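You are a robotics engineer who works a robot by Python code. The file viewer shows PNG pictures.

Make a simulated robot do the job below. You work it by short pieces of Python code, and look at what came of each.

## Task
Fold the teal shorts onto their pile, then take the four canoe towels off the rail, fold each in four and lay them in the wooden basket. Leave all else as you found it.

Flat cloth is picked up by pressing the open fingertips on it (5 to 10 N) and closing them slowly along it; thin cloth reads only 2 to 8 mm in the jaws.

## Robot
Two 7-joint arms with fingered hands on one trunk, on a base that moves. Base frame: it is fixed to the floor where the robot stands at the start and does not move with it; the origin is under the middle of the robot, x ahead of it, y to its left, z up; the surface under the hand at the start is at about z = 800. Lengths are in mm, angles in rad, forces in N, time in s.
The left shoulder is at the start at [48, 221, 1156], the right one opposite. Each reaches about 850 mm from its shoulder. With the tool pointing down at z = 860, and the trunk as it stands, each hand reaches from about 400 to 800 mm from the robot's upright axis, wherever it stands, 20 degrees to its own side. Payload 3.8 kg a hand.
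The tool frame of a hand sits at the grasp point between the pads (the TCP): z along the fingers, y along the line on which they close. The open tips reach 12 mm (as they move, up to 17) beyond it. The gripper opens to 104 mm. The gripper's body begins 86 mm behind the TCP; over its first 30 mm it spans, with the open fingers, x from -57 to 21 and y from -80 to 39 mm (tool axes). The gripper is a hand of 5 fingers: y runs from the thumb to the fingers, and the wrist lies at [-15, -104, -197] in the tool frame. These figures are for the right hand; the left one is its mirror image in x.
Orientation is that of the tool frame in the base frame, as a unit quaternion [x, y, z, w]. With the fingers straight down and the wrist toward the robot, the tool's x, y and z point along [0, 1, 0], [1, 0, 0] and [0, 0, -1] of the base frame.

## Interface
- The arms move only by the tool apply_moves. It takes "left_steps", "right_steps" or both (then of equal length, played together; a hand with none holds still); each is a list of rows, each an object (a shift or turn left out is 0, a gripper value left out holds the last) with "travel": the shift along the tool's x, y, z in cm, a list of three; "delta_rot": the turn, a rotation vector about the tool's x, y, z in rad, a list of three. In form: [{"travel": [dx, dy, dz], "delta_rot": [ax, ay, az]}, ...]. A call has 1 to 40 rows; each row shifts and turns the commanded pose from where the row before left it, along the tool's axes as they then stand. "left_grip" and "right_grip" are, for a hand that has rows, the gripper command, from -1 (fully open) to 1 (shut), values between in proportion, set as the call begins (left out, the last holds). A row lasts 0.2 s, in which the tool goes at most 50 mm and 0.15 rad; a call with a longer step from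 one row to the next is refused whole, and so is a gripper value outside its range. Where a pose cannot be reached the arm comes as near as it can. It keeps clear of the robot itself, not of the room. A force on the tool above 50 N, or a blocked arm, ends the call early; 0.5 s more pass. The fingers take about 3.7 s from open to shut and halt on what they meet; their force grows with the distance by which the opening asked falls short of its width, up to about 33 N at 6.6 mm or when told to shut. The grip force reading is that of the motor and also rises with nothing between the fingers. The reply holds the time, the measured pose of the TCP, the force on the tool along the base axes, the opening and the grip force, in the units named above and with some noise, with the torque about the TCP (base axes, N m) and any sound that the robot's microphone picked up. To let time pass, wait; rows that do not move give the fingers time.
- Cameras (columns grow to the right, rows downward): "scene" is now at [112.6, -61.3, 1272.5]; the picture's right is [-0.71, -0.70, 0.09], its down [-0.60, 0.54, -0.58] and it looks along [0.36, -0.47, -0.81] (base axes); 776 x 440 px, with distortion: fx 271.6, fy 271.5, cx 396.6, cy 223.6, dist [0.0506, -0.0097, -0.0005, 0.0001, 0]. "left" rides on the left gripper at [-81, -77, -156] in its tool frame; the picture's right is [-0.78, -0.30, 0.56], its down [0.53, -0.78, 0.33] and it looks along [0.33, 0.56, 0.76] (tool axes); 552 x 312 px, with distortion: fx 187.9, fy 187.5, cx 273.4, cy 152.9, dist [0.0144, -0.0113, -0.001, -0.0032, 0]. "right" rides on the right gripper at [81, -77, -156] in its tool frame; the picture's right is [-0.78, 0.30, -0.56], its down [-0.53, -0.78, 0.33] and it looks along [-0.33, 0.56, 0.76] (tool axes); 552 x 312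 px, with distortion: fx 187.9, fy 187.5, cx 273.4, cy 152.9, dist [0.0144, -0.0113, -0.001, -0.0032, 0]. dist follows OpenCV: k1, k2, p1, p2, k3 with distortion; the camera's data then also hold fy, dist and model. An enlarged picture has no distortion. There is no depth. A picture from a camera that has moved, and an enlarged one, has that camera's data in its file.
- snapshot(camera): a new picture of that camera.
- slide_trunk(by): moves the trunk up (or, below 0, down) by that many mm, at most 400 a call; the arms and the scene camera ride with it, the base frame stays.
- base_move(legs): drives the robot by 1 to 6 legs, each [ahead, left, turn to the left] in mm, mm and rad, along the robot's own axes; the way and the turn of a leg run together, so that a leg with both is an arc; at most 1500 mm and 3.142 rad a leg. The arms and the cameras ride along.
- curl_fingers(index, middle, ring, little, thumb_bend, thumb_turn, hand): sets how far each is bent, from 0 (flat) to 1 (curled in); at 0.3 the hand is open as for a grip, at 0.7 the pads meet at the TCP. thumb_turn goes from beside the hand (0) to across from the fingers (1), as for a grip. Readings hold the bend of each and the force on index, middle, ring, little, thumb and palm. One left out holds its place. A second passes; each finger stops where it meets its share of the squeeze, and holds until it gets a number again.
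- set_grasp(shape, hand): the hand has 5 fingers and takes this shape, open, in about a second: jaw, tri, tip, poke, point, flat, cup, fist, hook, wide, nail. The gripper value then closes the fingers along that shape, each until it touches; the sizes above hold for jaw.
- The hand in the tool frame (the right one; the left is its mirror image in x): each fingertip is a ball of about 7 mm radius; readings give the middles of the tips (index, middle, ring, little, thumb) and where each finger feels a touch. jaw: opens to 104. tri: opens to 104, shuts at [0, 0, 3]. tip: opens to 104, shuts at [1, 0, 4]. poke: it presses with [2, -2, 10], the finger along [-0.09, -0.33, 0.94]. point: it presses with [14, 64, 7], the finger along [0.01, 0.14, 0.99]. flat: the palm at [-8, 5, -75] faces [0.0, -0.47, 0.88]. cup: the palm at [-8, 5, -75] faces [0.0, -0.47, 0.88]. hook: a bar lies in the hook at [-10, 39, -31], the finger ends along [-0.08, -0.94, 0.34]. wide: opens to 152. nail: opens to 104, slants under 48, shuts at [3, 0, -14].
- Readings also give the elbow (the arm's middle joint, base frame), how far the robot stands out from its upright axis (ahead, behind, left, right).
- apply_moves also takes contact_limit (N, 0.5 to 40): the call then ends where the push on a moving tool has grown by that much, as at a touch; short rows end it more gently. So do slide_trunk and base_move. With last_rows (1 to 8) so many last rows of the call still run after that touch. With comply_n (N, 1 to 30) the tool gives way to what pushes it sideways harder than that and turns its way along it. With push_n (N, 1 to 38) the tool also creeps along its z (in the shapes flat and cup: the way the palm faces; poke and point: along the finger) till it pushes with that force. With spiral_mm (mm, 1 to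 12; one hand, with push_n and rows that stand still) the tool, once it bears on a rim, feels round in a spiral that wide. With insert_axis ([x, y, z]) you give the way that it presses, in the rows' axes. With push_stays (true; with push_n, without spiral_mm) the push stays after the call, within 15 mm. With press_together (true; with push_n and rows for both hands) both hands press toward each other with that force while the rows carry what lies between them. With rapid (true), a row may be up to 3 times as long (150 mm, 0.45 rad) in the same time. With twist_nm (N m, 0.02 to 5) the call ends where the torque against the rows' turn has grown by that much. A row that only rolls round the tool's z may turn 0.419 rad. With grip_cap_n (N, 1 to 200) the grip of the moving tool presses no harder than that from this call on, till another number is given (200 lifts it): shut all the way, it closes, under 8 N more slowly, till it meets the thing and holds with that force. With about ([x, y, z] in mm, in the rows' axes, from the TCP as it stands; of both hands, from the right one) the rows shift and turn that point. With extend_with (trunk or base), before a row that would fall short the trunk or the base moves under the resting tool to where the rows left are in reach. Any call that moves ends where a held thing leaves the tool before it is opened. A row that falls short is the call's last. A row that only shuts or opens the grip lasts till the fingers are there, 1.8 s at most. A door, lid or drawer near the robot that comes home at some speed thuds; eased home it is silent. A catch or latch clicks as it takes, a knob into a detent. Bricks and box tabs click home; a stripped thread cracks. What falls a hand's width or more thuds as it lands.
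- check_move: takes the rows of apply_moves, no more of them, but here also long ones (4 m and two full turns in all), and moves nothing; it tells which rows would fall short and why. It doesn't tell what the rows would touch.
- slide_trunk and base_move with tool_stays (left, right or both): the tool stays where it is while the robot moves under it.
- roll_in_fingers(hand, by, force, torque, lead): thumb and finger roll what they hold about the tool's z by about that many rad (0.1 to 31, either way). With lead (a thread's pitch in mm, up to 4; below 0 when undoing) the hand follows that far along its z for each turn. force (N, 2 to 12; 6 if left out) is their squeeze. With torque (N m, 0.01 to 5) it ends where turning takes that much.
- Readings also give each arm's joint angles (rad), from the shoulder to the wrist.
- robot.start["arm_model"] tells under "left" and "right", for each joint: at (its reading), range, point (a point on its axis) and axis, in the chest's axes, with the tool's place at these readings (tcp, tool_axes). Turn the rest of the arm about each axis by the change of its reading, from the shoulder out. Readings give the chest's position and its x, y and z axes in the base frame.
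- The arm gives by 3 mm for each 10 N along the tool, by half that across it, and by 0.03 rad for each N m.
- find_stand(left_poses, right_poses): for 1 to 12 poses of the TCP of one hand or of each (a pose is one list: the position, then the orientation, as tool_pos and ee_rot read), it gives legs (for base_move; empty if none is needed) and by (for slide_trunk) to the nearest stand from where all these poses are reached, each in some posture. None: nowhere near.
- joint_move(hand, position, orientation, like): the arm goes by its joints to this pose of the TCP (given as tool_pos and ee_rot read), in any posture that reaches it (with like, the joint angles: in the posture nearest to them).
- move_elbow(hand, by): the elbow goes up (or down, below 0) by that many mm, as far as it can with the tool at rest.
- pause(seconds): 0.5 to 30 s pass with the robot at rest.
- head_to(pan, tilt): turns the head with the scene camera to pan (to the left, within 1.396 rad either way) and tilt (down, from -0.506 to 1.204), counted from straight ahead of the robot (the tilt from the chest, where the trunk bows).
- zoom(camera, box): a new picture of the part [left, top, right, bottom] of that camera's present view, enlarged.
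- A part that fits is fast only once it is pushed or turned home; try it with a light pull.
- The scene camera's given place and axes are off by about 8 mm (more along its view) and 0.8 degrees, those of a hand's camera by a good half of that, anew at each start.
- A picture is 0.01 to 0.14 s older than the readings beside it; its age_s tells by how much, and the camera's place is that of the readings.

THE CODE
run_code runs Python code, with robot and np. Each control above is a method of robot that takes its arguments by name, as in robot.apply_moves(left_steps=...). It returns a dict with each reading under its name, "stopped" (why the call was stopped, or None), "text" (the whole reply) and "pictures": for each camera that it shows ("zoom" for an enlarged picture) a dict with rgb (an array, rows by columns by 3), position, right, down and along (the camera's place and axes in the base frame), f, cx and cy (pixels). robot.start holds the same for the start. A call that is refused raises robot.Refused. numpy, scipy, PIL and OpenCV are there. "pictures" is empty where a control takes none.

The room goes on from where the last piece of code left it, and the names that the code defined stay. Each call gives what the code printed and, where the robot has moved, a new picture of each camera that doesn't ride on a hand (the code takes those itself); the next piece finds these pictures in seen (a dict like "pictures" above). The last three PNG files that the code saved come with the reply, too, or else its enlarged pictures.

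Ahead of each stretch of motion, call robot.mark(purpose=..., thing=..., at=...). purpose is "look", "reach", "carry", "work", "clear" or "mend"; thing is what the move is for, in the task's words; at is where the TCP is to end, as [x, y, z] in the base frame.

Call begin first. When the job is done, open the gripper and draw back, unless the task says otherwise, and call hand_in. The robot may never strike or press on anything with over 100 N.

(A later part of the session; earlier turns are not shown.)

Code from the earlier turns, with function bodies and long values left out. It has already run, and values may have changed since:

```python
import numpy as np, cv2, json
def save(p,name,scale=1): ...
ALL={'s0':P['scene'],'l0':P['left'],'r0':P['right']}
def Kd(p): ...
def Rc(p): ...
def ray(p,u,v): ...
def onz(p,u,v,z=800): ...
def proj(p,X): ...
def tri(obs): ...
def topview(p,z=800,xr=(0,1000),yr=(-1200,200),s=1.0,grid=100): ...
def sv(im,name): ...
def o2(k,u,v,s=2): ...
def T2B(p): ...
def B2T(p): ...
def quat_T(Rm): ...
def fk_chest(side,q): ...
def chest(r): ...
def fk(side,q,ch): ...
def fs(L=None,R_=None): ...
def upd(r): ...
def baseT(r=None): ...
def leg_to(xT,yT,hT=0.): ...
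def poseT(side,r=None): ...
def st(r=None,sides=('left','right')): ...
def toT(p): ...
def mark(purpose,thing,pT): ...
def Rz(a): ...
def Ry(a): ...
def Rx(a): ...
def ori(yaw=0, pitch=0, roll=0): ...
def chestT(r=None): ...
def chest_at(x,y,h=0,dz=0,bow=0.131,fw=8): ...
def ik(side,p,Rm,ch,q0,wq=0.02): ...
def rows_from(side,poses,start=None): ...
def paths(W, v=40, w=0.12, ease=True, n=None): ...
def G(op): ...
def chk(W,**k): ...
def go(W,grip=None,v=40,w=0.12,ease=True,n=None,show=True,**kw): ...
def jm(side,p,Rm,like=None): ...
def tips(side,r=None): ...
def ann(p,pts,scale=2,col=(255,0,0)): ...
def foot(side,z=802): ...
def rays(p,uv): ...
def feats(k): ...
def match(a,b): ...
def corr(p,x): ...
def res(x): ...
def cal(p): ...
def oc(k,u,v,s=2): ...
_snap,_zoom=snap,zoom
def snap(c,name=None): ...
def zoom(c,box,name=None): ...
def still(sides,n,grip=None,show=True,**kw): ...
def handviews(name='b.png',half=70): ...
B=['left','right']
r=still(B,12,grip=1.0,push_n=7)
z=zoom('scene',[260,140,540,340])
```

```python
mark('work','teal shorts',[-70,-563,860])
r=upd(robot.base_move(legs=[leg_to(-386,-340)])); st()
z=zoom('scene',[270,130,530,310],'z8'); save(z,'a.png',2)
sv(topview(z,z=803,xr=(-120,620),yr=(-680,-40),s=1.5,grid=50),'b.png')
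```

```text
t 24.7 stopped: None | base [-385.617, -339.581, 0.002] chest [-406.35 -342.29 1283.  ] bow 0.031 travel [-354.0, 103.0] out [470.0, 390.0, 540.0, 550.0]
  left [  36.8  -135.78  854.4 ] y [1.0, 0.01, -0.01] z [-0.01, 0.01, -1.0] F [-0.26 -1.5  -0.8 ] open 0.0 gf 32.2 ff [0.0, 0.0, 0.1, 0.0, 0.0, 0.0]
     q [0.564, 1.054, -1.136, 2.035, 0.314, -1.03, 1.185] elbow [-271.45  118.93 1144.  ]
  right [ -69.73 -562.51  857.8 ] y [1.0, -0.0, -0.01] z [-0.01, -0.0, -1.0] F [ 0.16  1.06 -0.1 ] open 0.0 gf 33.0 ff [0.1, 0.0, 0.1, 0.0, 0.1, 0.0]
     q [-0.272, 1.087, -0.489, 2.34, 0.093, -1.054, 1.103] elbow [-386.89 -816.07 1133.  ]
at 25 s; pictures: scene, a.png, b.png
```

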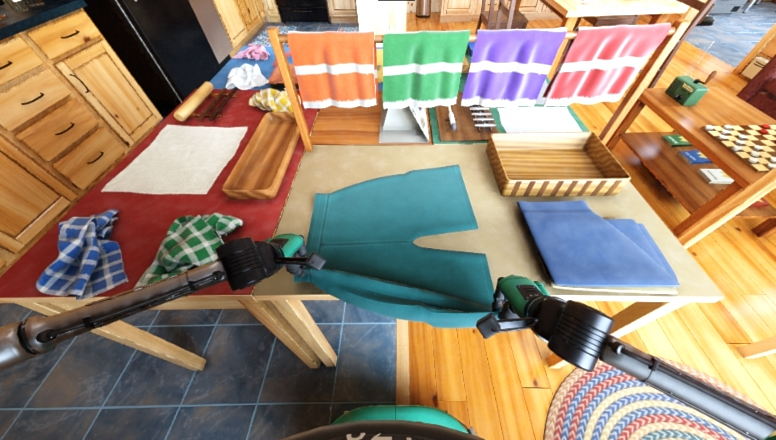

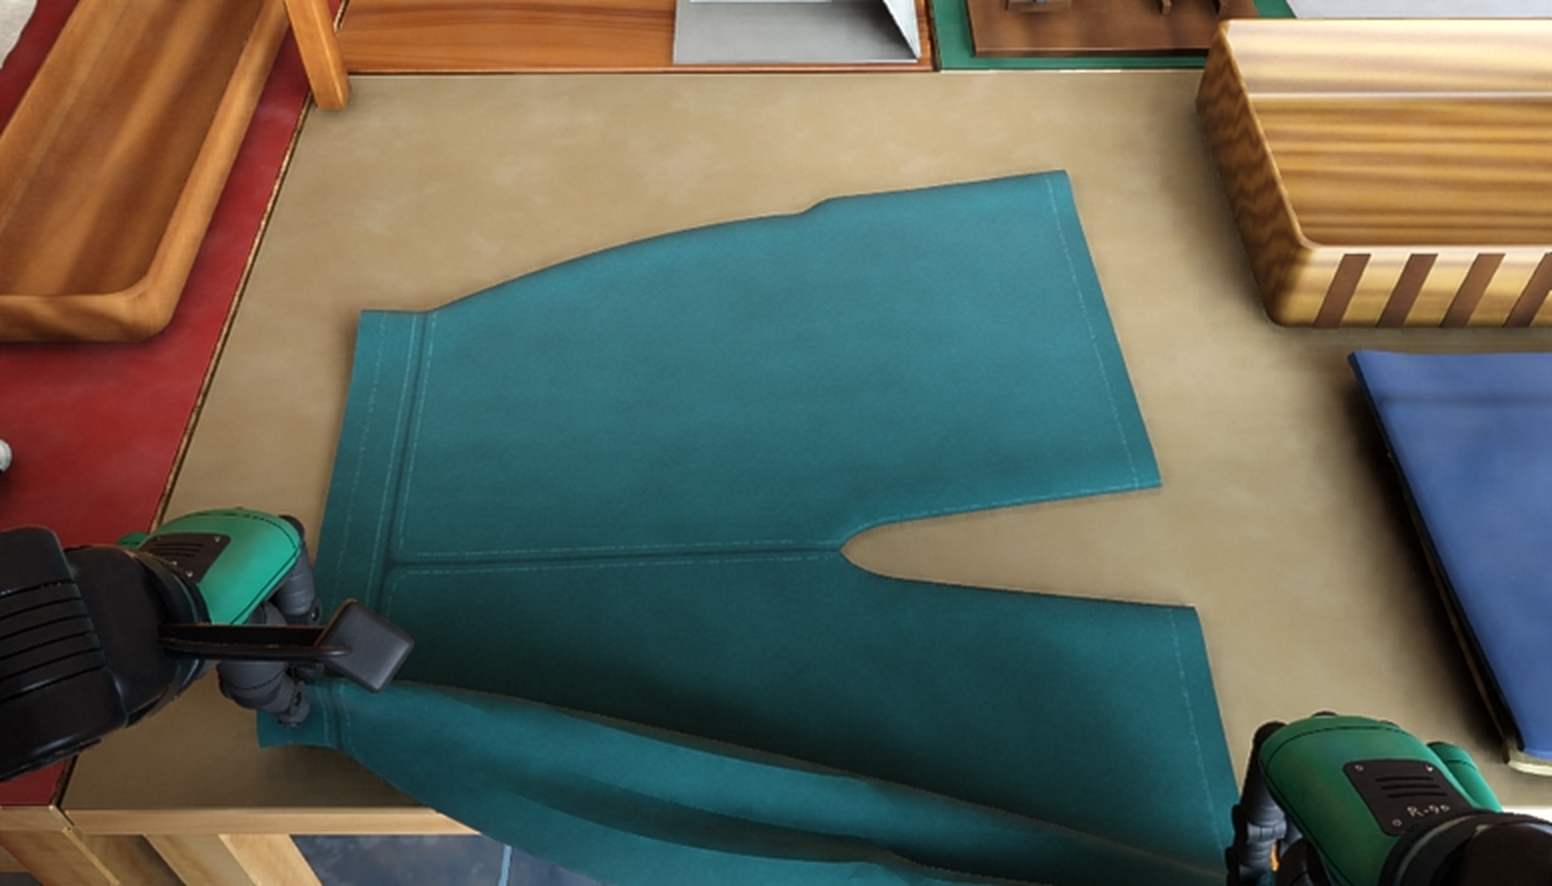

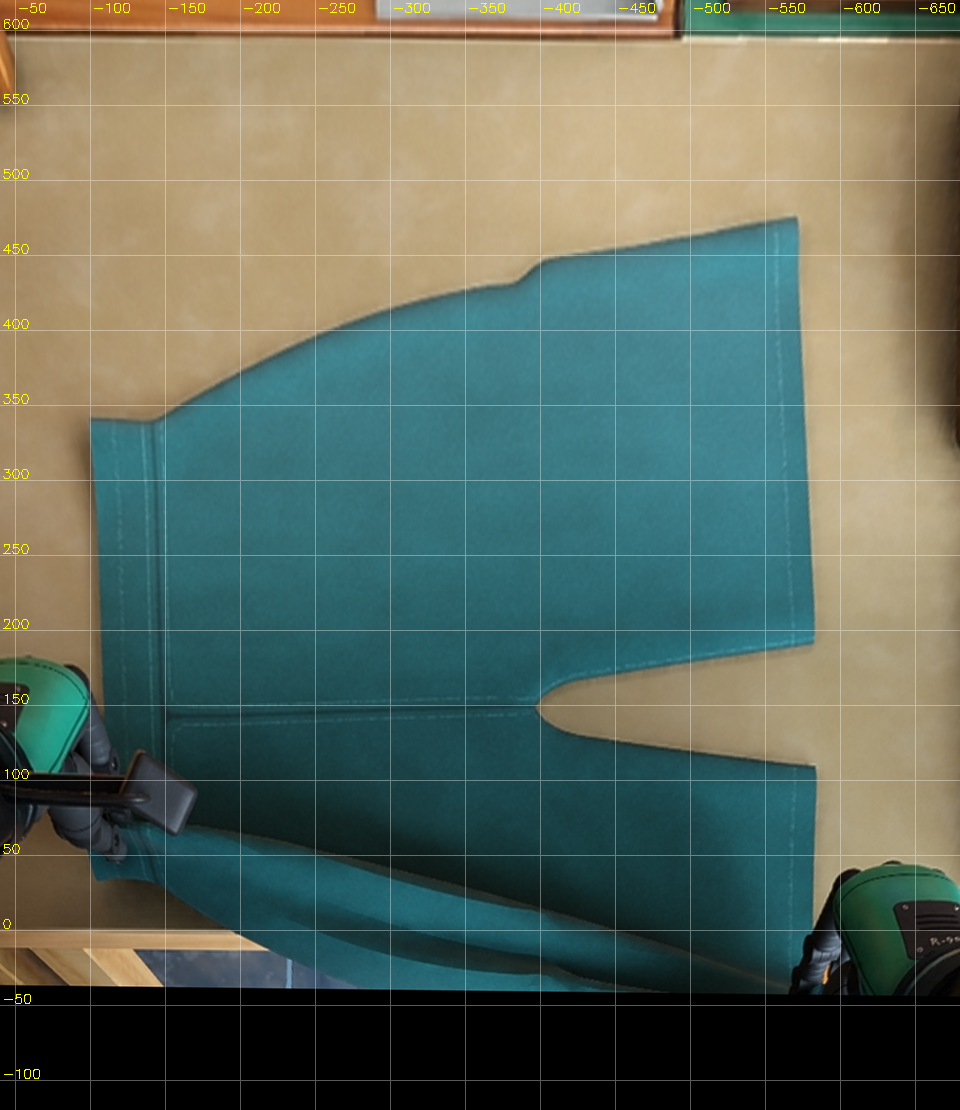

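```python
mark('work','teal shorts',[380,-546,835])
go({'left':[([48,-135,878],ori()),([72,-133,897],ori())],'right':[([-20,-557,945],ori()),([80,-551,1005],ori())]},v=30)
handviews('c.png',100)
z=zoom('scene',[250,130,550,350]); save(z,'a.png',2)
r=upd(robot.base_move(legs=[leg_to(-245,-337)])); st()
handviews('b.png',100)
z=zoom('scene',[240,110,580,370]); save(z,'c.png',2)
```

```text
t 27.9 stopped: None | base [-385.422, -339.535, 0.002] chest [-407.41 -342.13 1282.9 ] bow 0.030 travel [-354.0, 103.0] out [510.0, 390.0, 540.0, 510.0]
  left [  71.06 -132.98  897.6 ] y [1.0, -0.0, 0.0] z [0.0, 0.0, -1.0] F [-0.09 -0.94 -0.1 ] open 0.0 gf 33.2 ff [0.1, 0.0, 0.0, 0.0, 0.0, 0.0]
     q [0.658, 1.04, -1.079, 2.012, 0.459, -1.075, 1.075] elbow [-255.53  117.63 1153.  ]
  right [  78.8 -552.  1004.6] y [1.0, -0.0, 0.0] z [0.0, -0.0, -1.0] F [-0.11  0.49 -0.9 ] open 0.0 gf 32.9 ff [0.1, 0.0, 0.1, 0.0, 0.0, 0.0]
     q [0.424, 0.834, -0.485, 2.14, 0.546, -1.456, 0.731] elbow [-264.1  -770.72 1101.1 ]
   left joints allow a turn about the tool's z of : [3.665, -2.094]
   right joints allow a turn about the tool's z of : [0.873, -3.665]
t 30.0 stopped: None | base [-247.654, -338.328, 0.001] chest [-268.27 -340.19 1283.  ] bow 0.027 travel [-354.0, 103.0] out [510.0, 360.0, 540.0, 510.0]
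  left [ 211.14 -131.13  898.7 ] y [1.0, -0.0, 0.0] z [0.0, 0.0, -1.0] F [-0.25 -0.68  0.1 ] open 0.0 gf 32.7 ff [0.0, 0.0, 0.1, 0.1, 0.1, 0.1]
     q [0.658, 1.04, -1.079, 2.012, 0.459, -1.075, 1.075] elbow [-114.22  119.05 1153.2 ]
  right [ 218.79 -549.76 1006.1 ] y [1.0, -0.0, 0.0] z [0.0, -0.0, -1.0] F [-0.45  0.61 -0.5 ] open 0.0 gf 33.0 ff [0.0, 0.0, 0.0, 0.0, 0.0, 0.1]
     q [0.426, 0.833, -0.485, 2.14, 0.546, -1.456, 0.731] elbow [-122.92 -768.3  1102.  ]
at 31 s; pictures: scene, a.png, b.png, c.png
```

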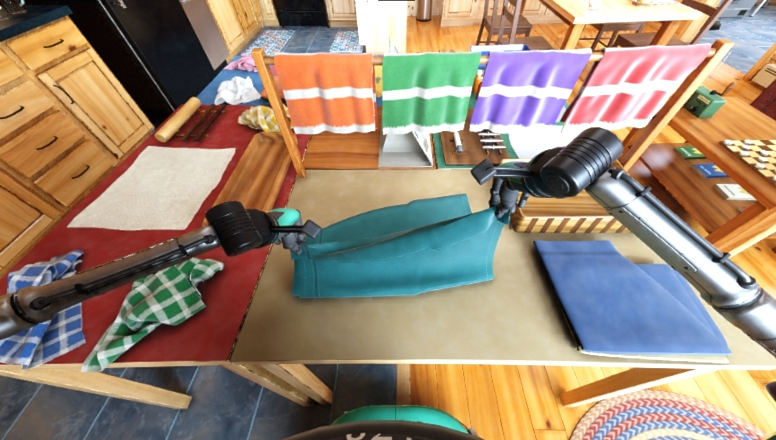

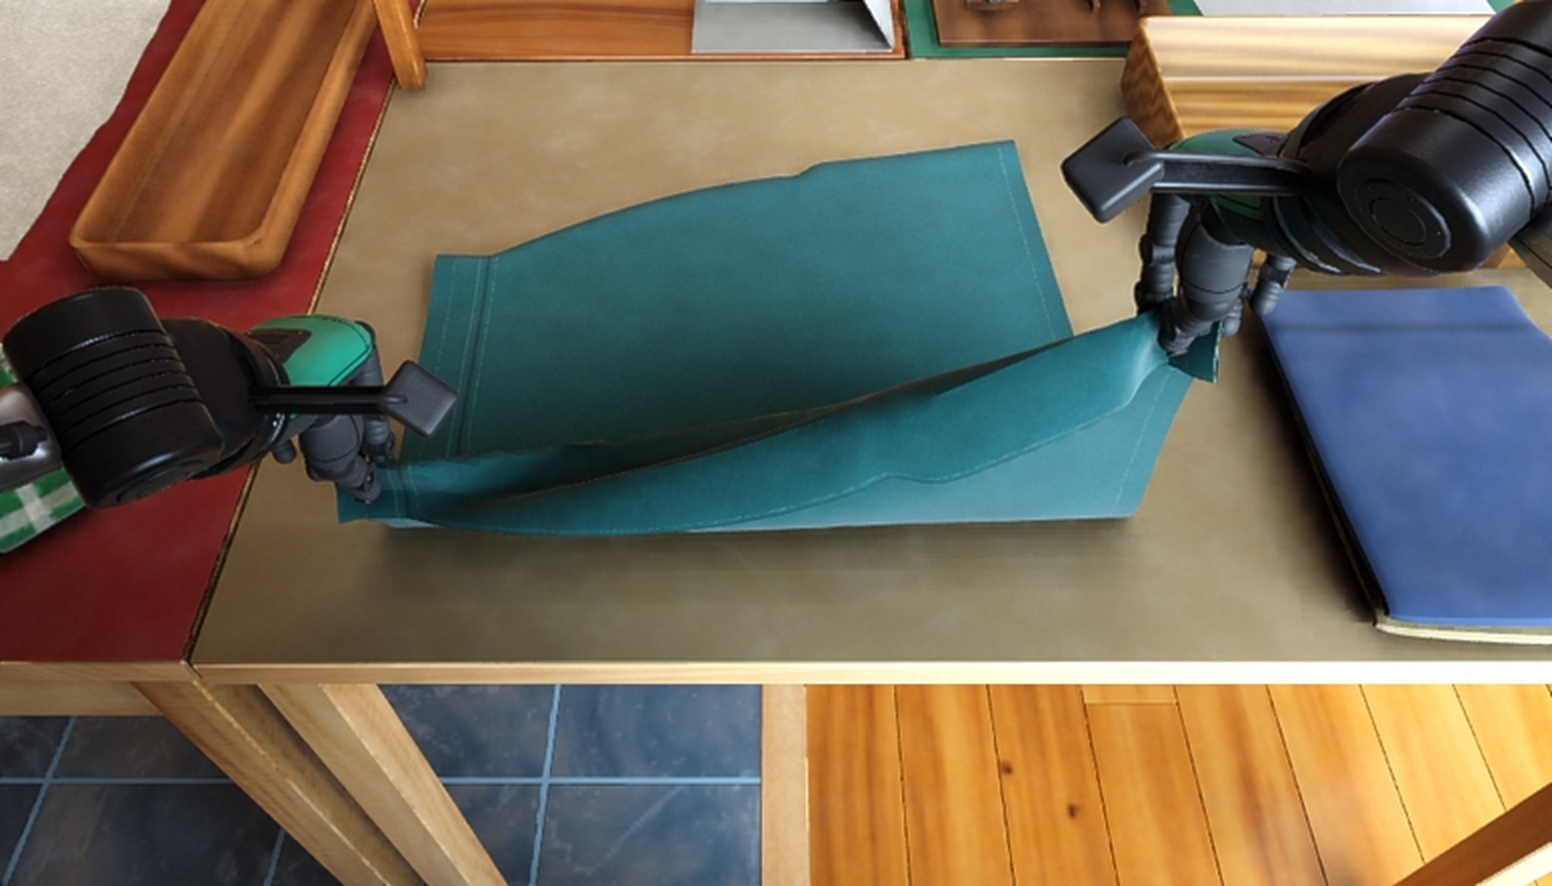

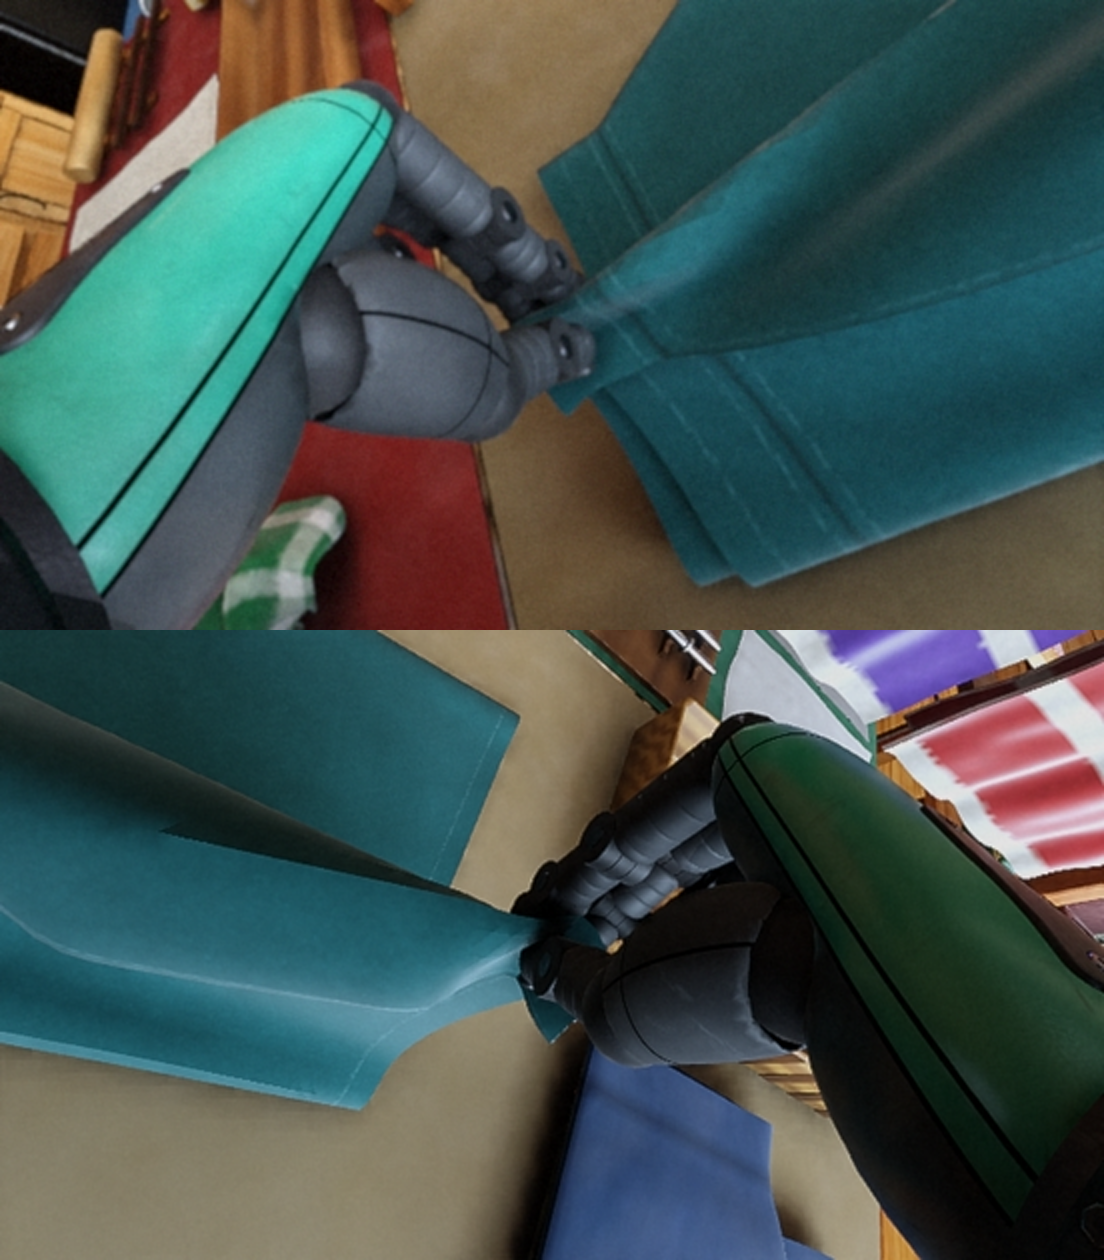

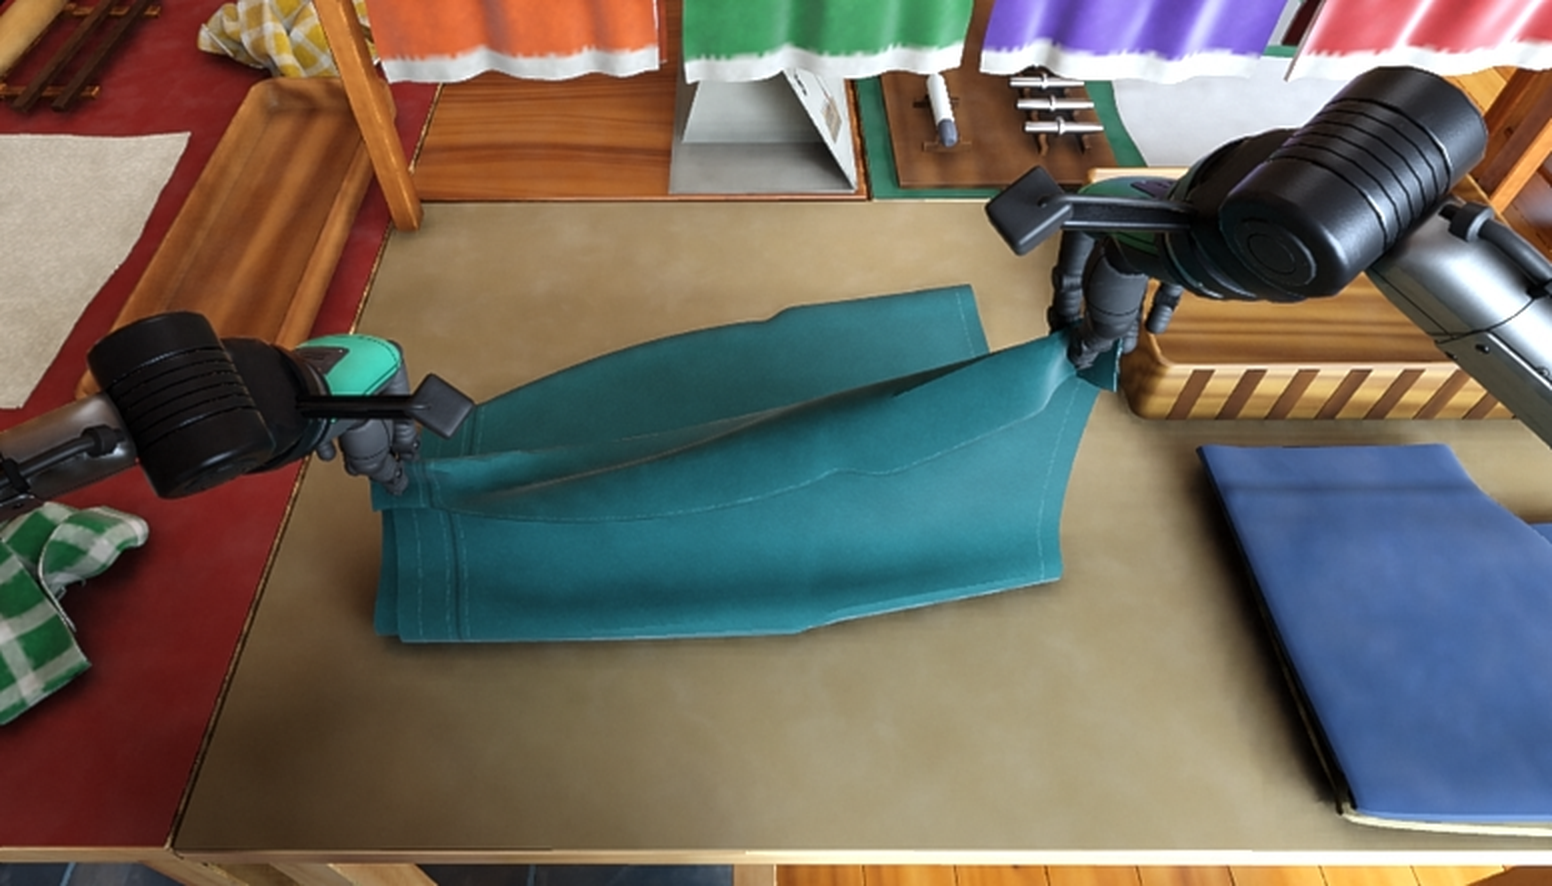

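```python
mark('work','teal shorts',[382,-543,832])
r=upd(robot.slide_trunk(by=-150,tool_stays='both')); st()
W={'left':[([242,-125,866],ori(0,-15)),([262,-121,830],ori(0,-30))],'right':[([325,-545,930],ori(0,-15)),([384,-542,832],ori(0,-30))]}
r=chk(W,v=30)
if r['text'].startswith('every'):
    go(W,v=30)
    handviews('b.png',100)
    z=zoom('scene',[230,70,590,350]); save(z,'a.png',2)
```

```text
t 33.5 stopped: None | base [-242.861, -337.306, -0.004] chest [-225.32 -340.28 1130.  ] bow 0.168 travel [-204.0, 253.0] out [510.0, 360.0, 560.0, 500.0]
  left [ 213.16 -130.96  898.7 ] y [1.0, -0.0, 0.0] z [0.0, 0.0, -1.0] F [-0.06 -0.63 -0.3 ] open 0.0 gf 33.1 ff [0.0, 0.0, 0.0, 0.0, 0.0, 0.0]
     q [0.939, 1.208, -0.829, 2.351, 0.815, -1.393, 1.03] elbow [ -84.91  146.48 1048.9 ]
  right [ 221.43 -549.65 1006.1 ] y [1.0, -0.0, 0.0] z [0.0, -0.0, -1.0] F [ 0.08  0.53 -0.8 ] open 0.0 gf 32.9 ff [0.0, 0.0, 0.1, 0.0, 0.0, 0.0]
     q [0.881, 0.785, -0.328, 2.286, 0.82, -1.916, 0.74] elbow [ -25.94 -760.95  981.  ]
10 rows: every row is in reach
left fingertips at the last pose, as now bent (base frame): [[542.0, -199.0, 822.0], [546.0, -182.0, 822.0], [547.0, -165.0, 829.0], [560.0, -152.0, 839.0], [530.0, -190.0, 831.0]]
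right fingertips at the last pose, as now bent (base frame): [[568.0, -623.0, 824.0], [562.0, -643.0, 825.0], [558.0, -656.0, 831.0], [562.0, -673.0, 840.0], [557.0, -629.0, 833.0]]
t 36.1 stopped: None | base [-242.861, -337.306, -0.004] chest [-225.32 -340.28 1130.1 ] bow 0.168 travel [-204.0, 253.0] out [710.0, 360.0, 500.0, 380.0]
  left [ 262.17 -121.83  828.8 ] y [0.87, 0.0, -0.5] z [-0.5, -0.0, -0.87] F [ 0.16 -2.43 -0.2 ] open 0.0 gf 32.6 ff [0.0, 0.0, 0.0, 0.1, 0.0, 0.0]
     q [1.1, 0.813, -0.93, 1.667, 1.082, -1.644, 0.672] elbow [  -0.58   76.9  1008.1 ]
  right [ 383.45 -542.34  830.9 ] y [0.86, 0.0, -0.5] z [-0.5, -0.0, -0.86] F [-0.41  1.75  0.  ] open 0.0 gf 32.9 ff [0.0, 0.0, 0.0, 0.0, 0.0, 0.1]
     q [1.276, 0.344, -0.766, 0.92, 0.794, -1.632, 0.319] elbow [  75.4  -640.82 1016.9 ]
   left joints allow a turn about the tool's z of : [1.92, -1.92]
   right joints allow a turn about the tool's z of : [0.873, -0.698]
at 36 s; pictures: scene, b.png, a.png
```

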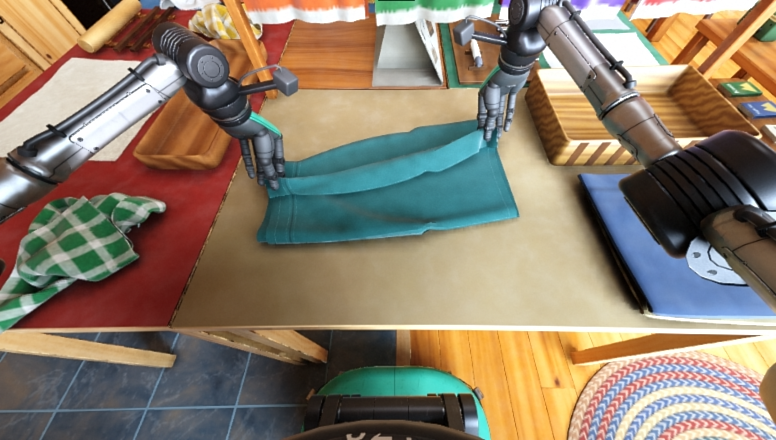

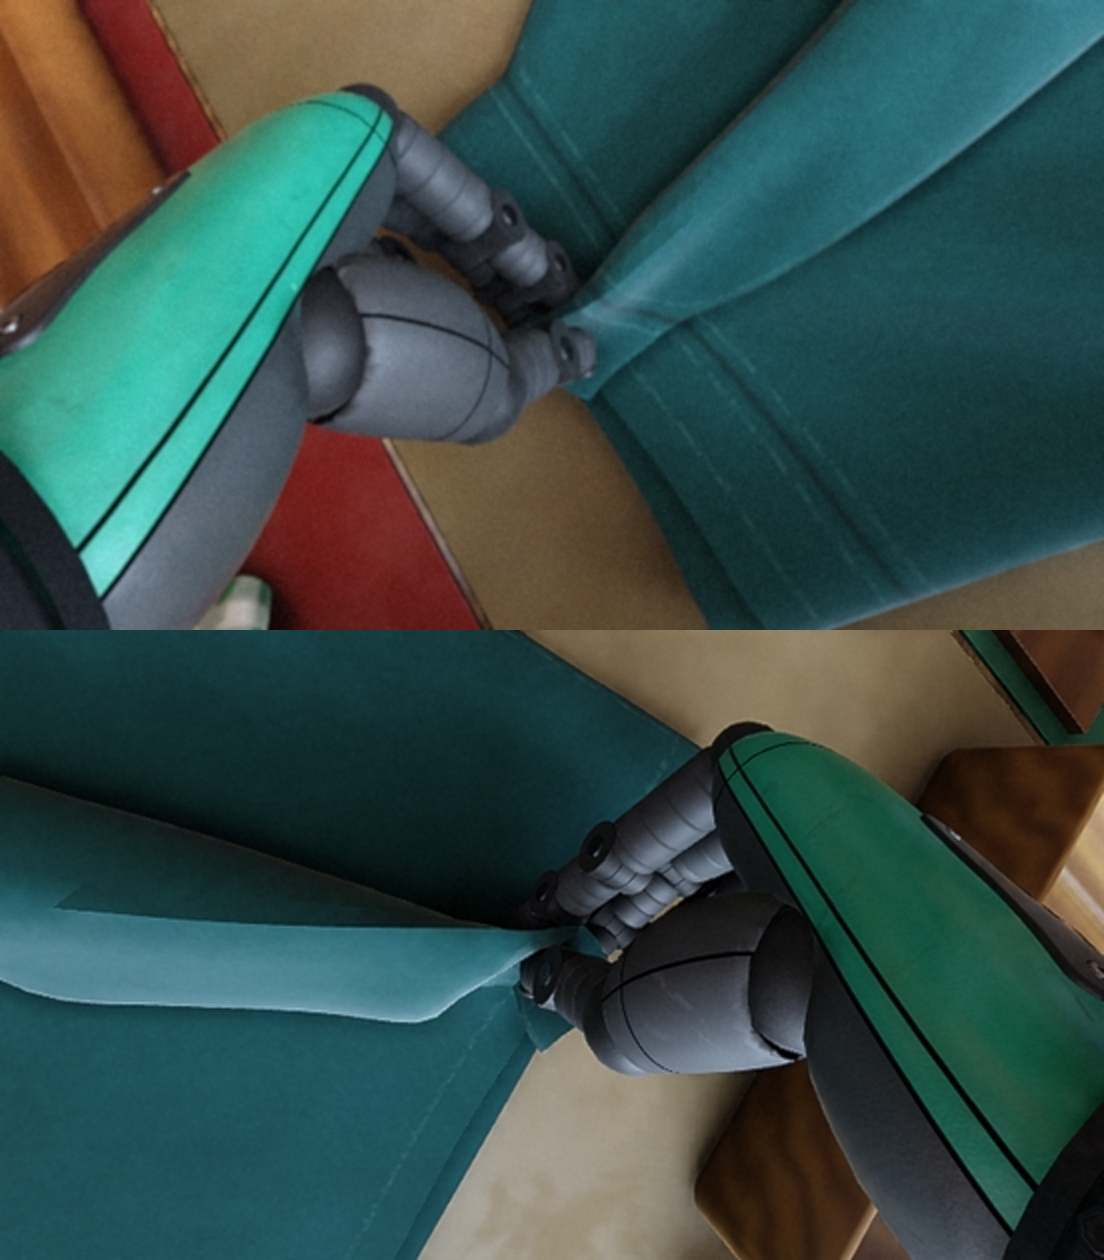

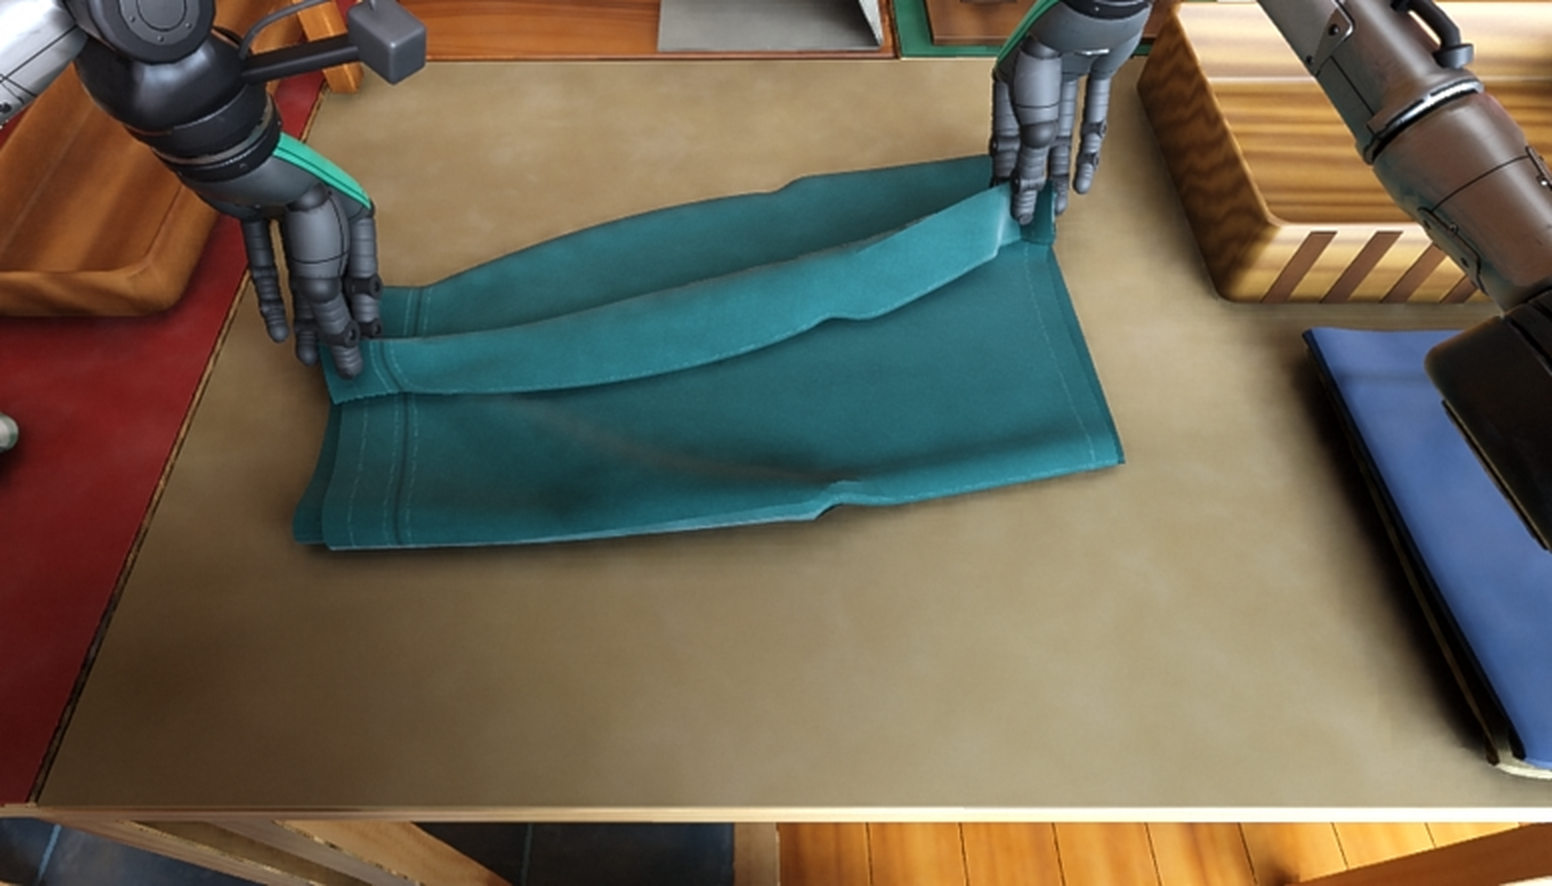

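```python
mark('clear','teal shorts',[390,-542,836])
go({'left':[([266,-122,834],ori(0,-24))],'right':[([388,-543,836],ori(0,-24))]},grip=G(44),n=8,ease=False)
handviews('b.png',100)
z=zoom('scene',[230,70,590,350]); save(z,'a.png',2)
```

```text
t 38.6 stopped: None | base [-242.861, -337.306, -0.004] chest [-225.22 -340.25 1130.1 ] bow 0.168 travel [-204.0, 253.0] out [710.0, 360.0, 510.0, 400.0]
  left [ 265.64 -121.32  834.  ] y [0.91, -0.0, -0.41] z [-0.41, -0.0, -0.91] F [-0.1  -0.02  0.  ] open 43.3 gf 0.1 ff [0.0, 0.1, 0.0, 0.1, 0.1, 0.0]
     q [1.072, 0.862, -0.915, 1.759, 1.031, -1.58, 0.703] elbow [ -11.44   87.71 1008.8 ]
  right [ 388.06 -543.62  835.8 ] y [0.91, -0.0, -0.41] z [-0.41, -0.0, -0.91] F [-0.07 -0.12  0.3 ] open 44.5 gf 0.0 ff [0.0, 0.1, 0.0, 0.0, 0.1, 0.1]
     q [1.216, 0.407, -0.75, 1.077, 0.77, -1.587, 0.375] elbow [  64.2  -658.76 1005.  ]
   left joints allow a turn about the tool's z of : [1.92, -2.094]
   right joints allow a turn about the tool's z of : [1.047, -0.873]
at 39 s; pictures: scene, b.png, a.png
```

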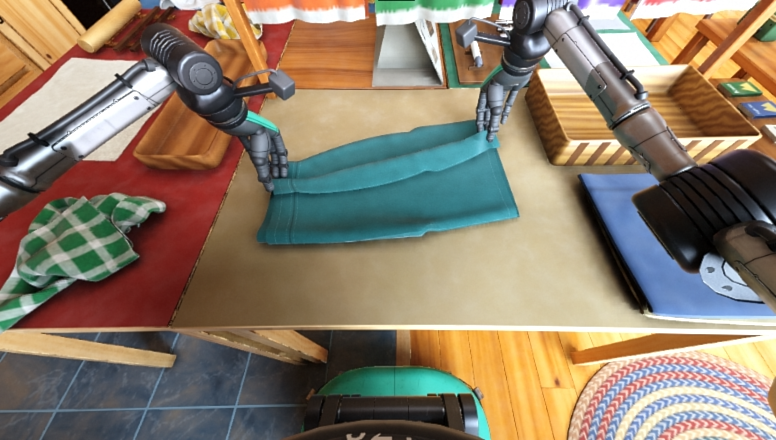

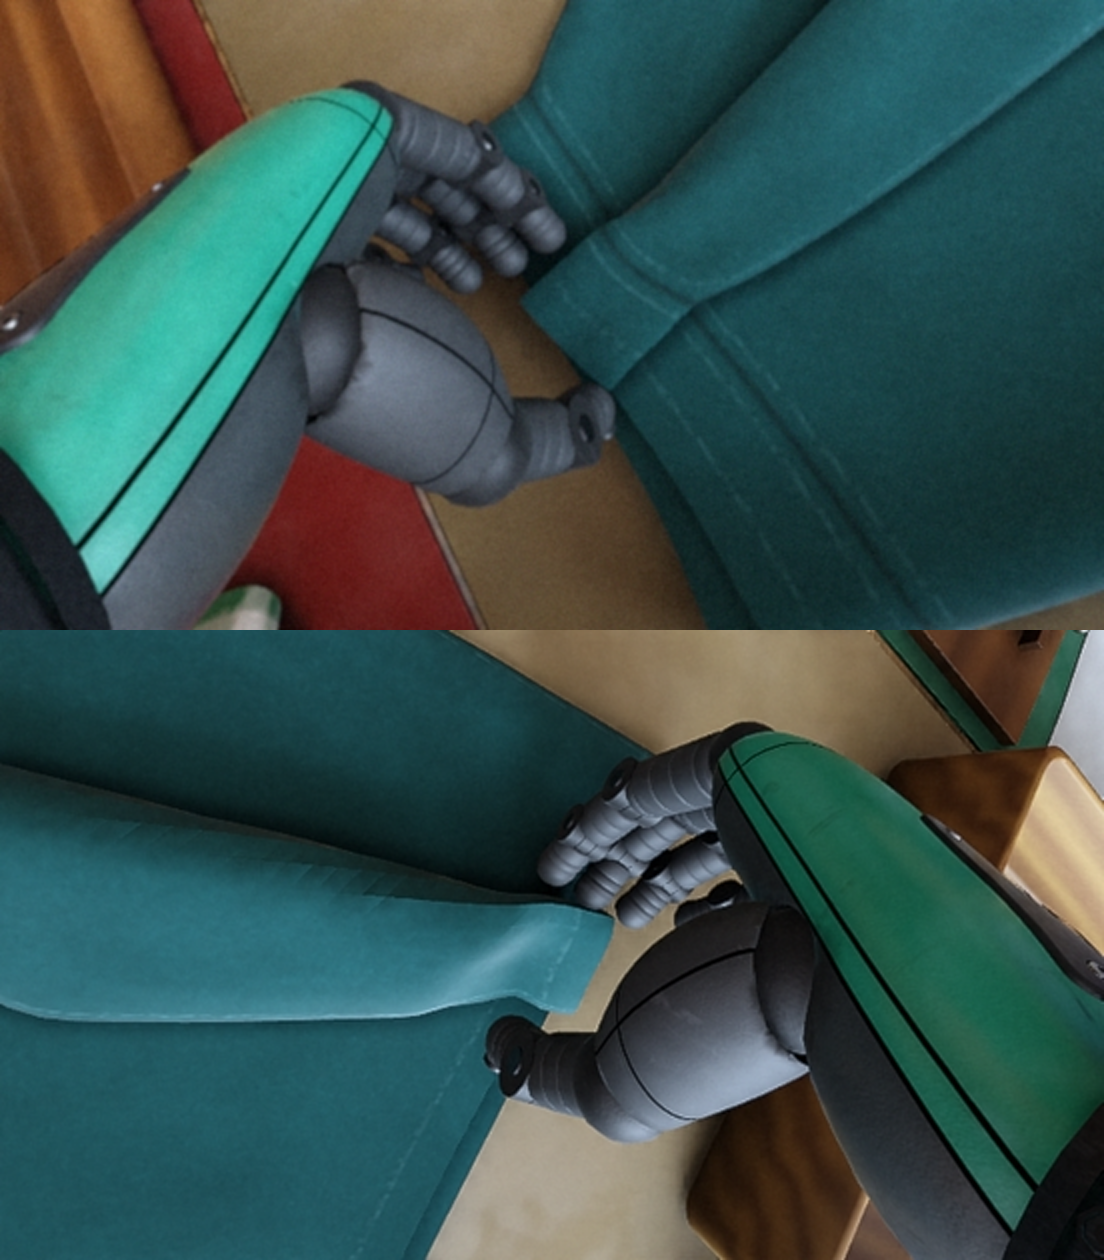

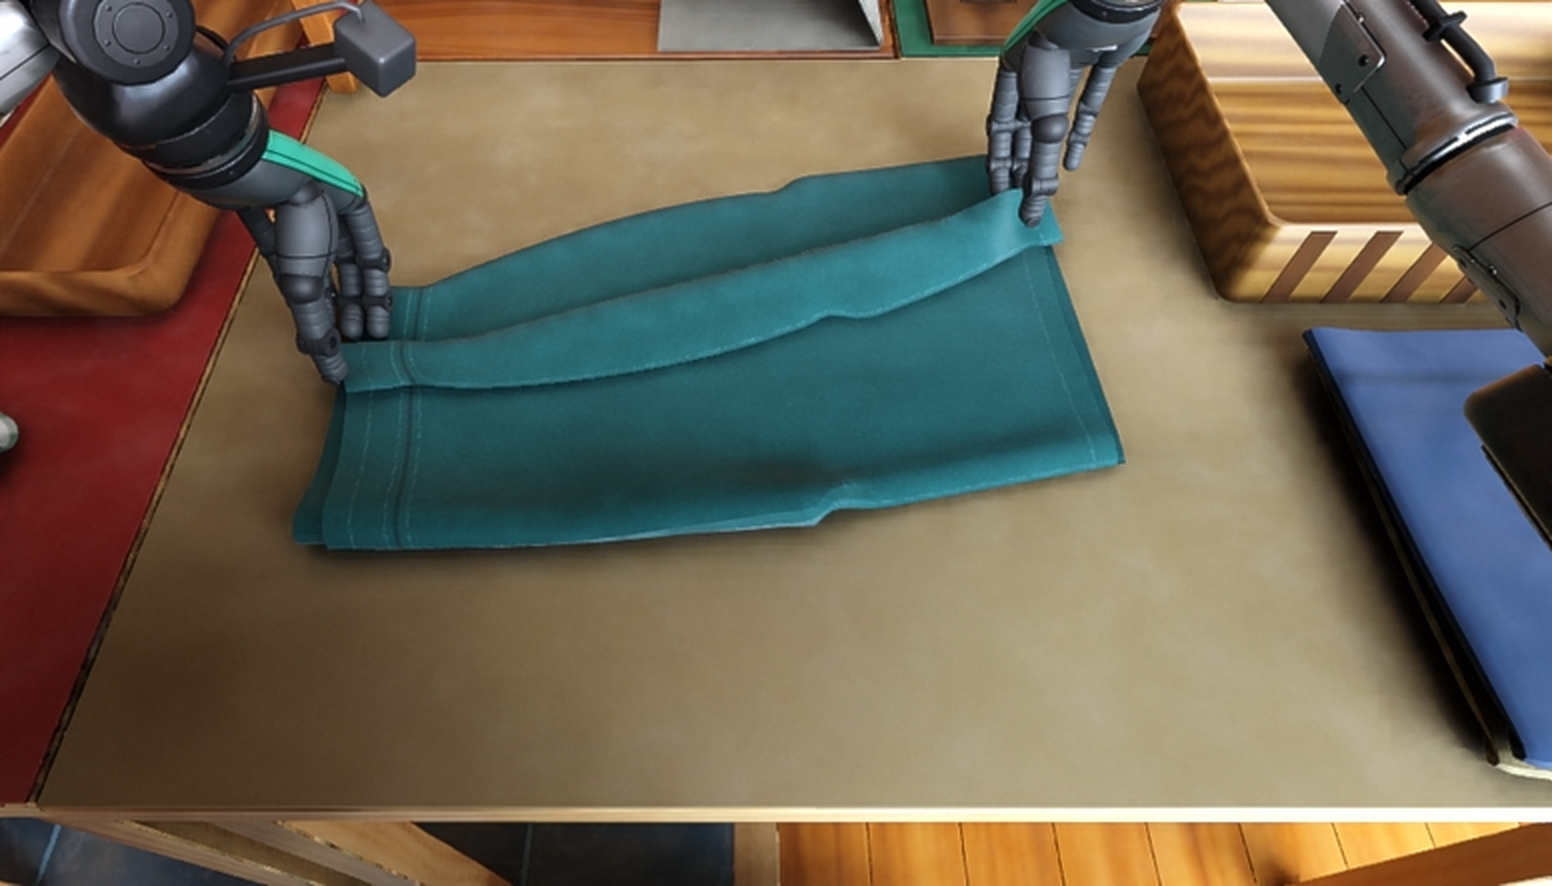

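```python
zs=zoom('scene',[250,110,530,260],'zs'); zl=zoom('left',[250,20,552,230],'zl'); zr=zoom('right',[0,20,300,230],'zr')
save(zl,'b.png',2);save(zr,'c.png',2);save(zs,'a.png',2)
print(zs['position'],zl['position'],zr['position'])
```

```text
[ -85.53 -348.86 1233.6 ] [ 262.31 -198.46 1000.  ] [ 381.78 -459.58 1002.95]
at 39 s; pictures: b.png, c.png, a.png
```

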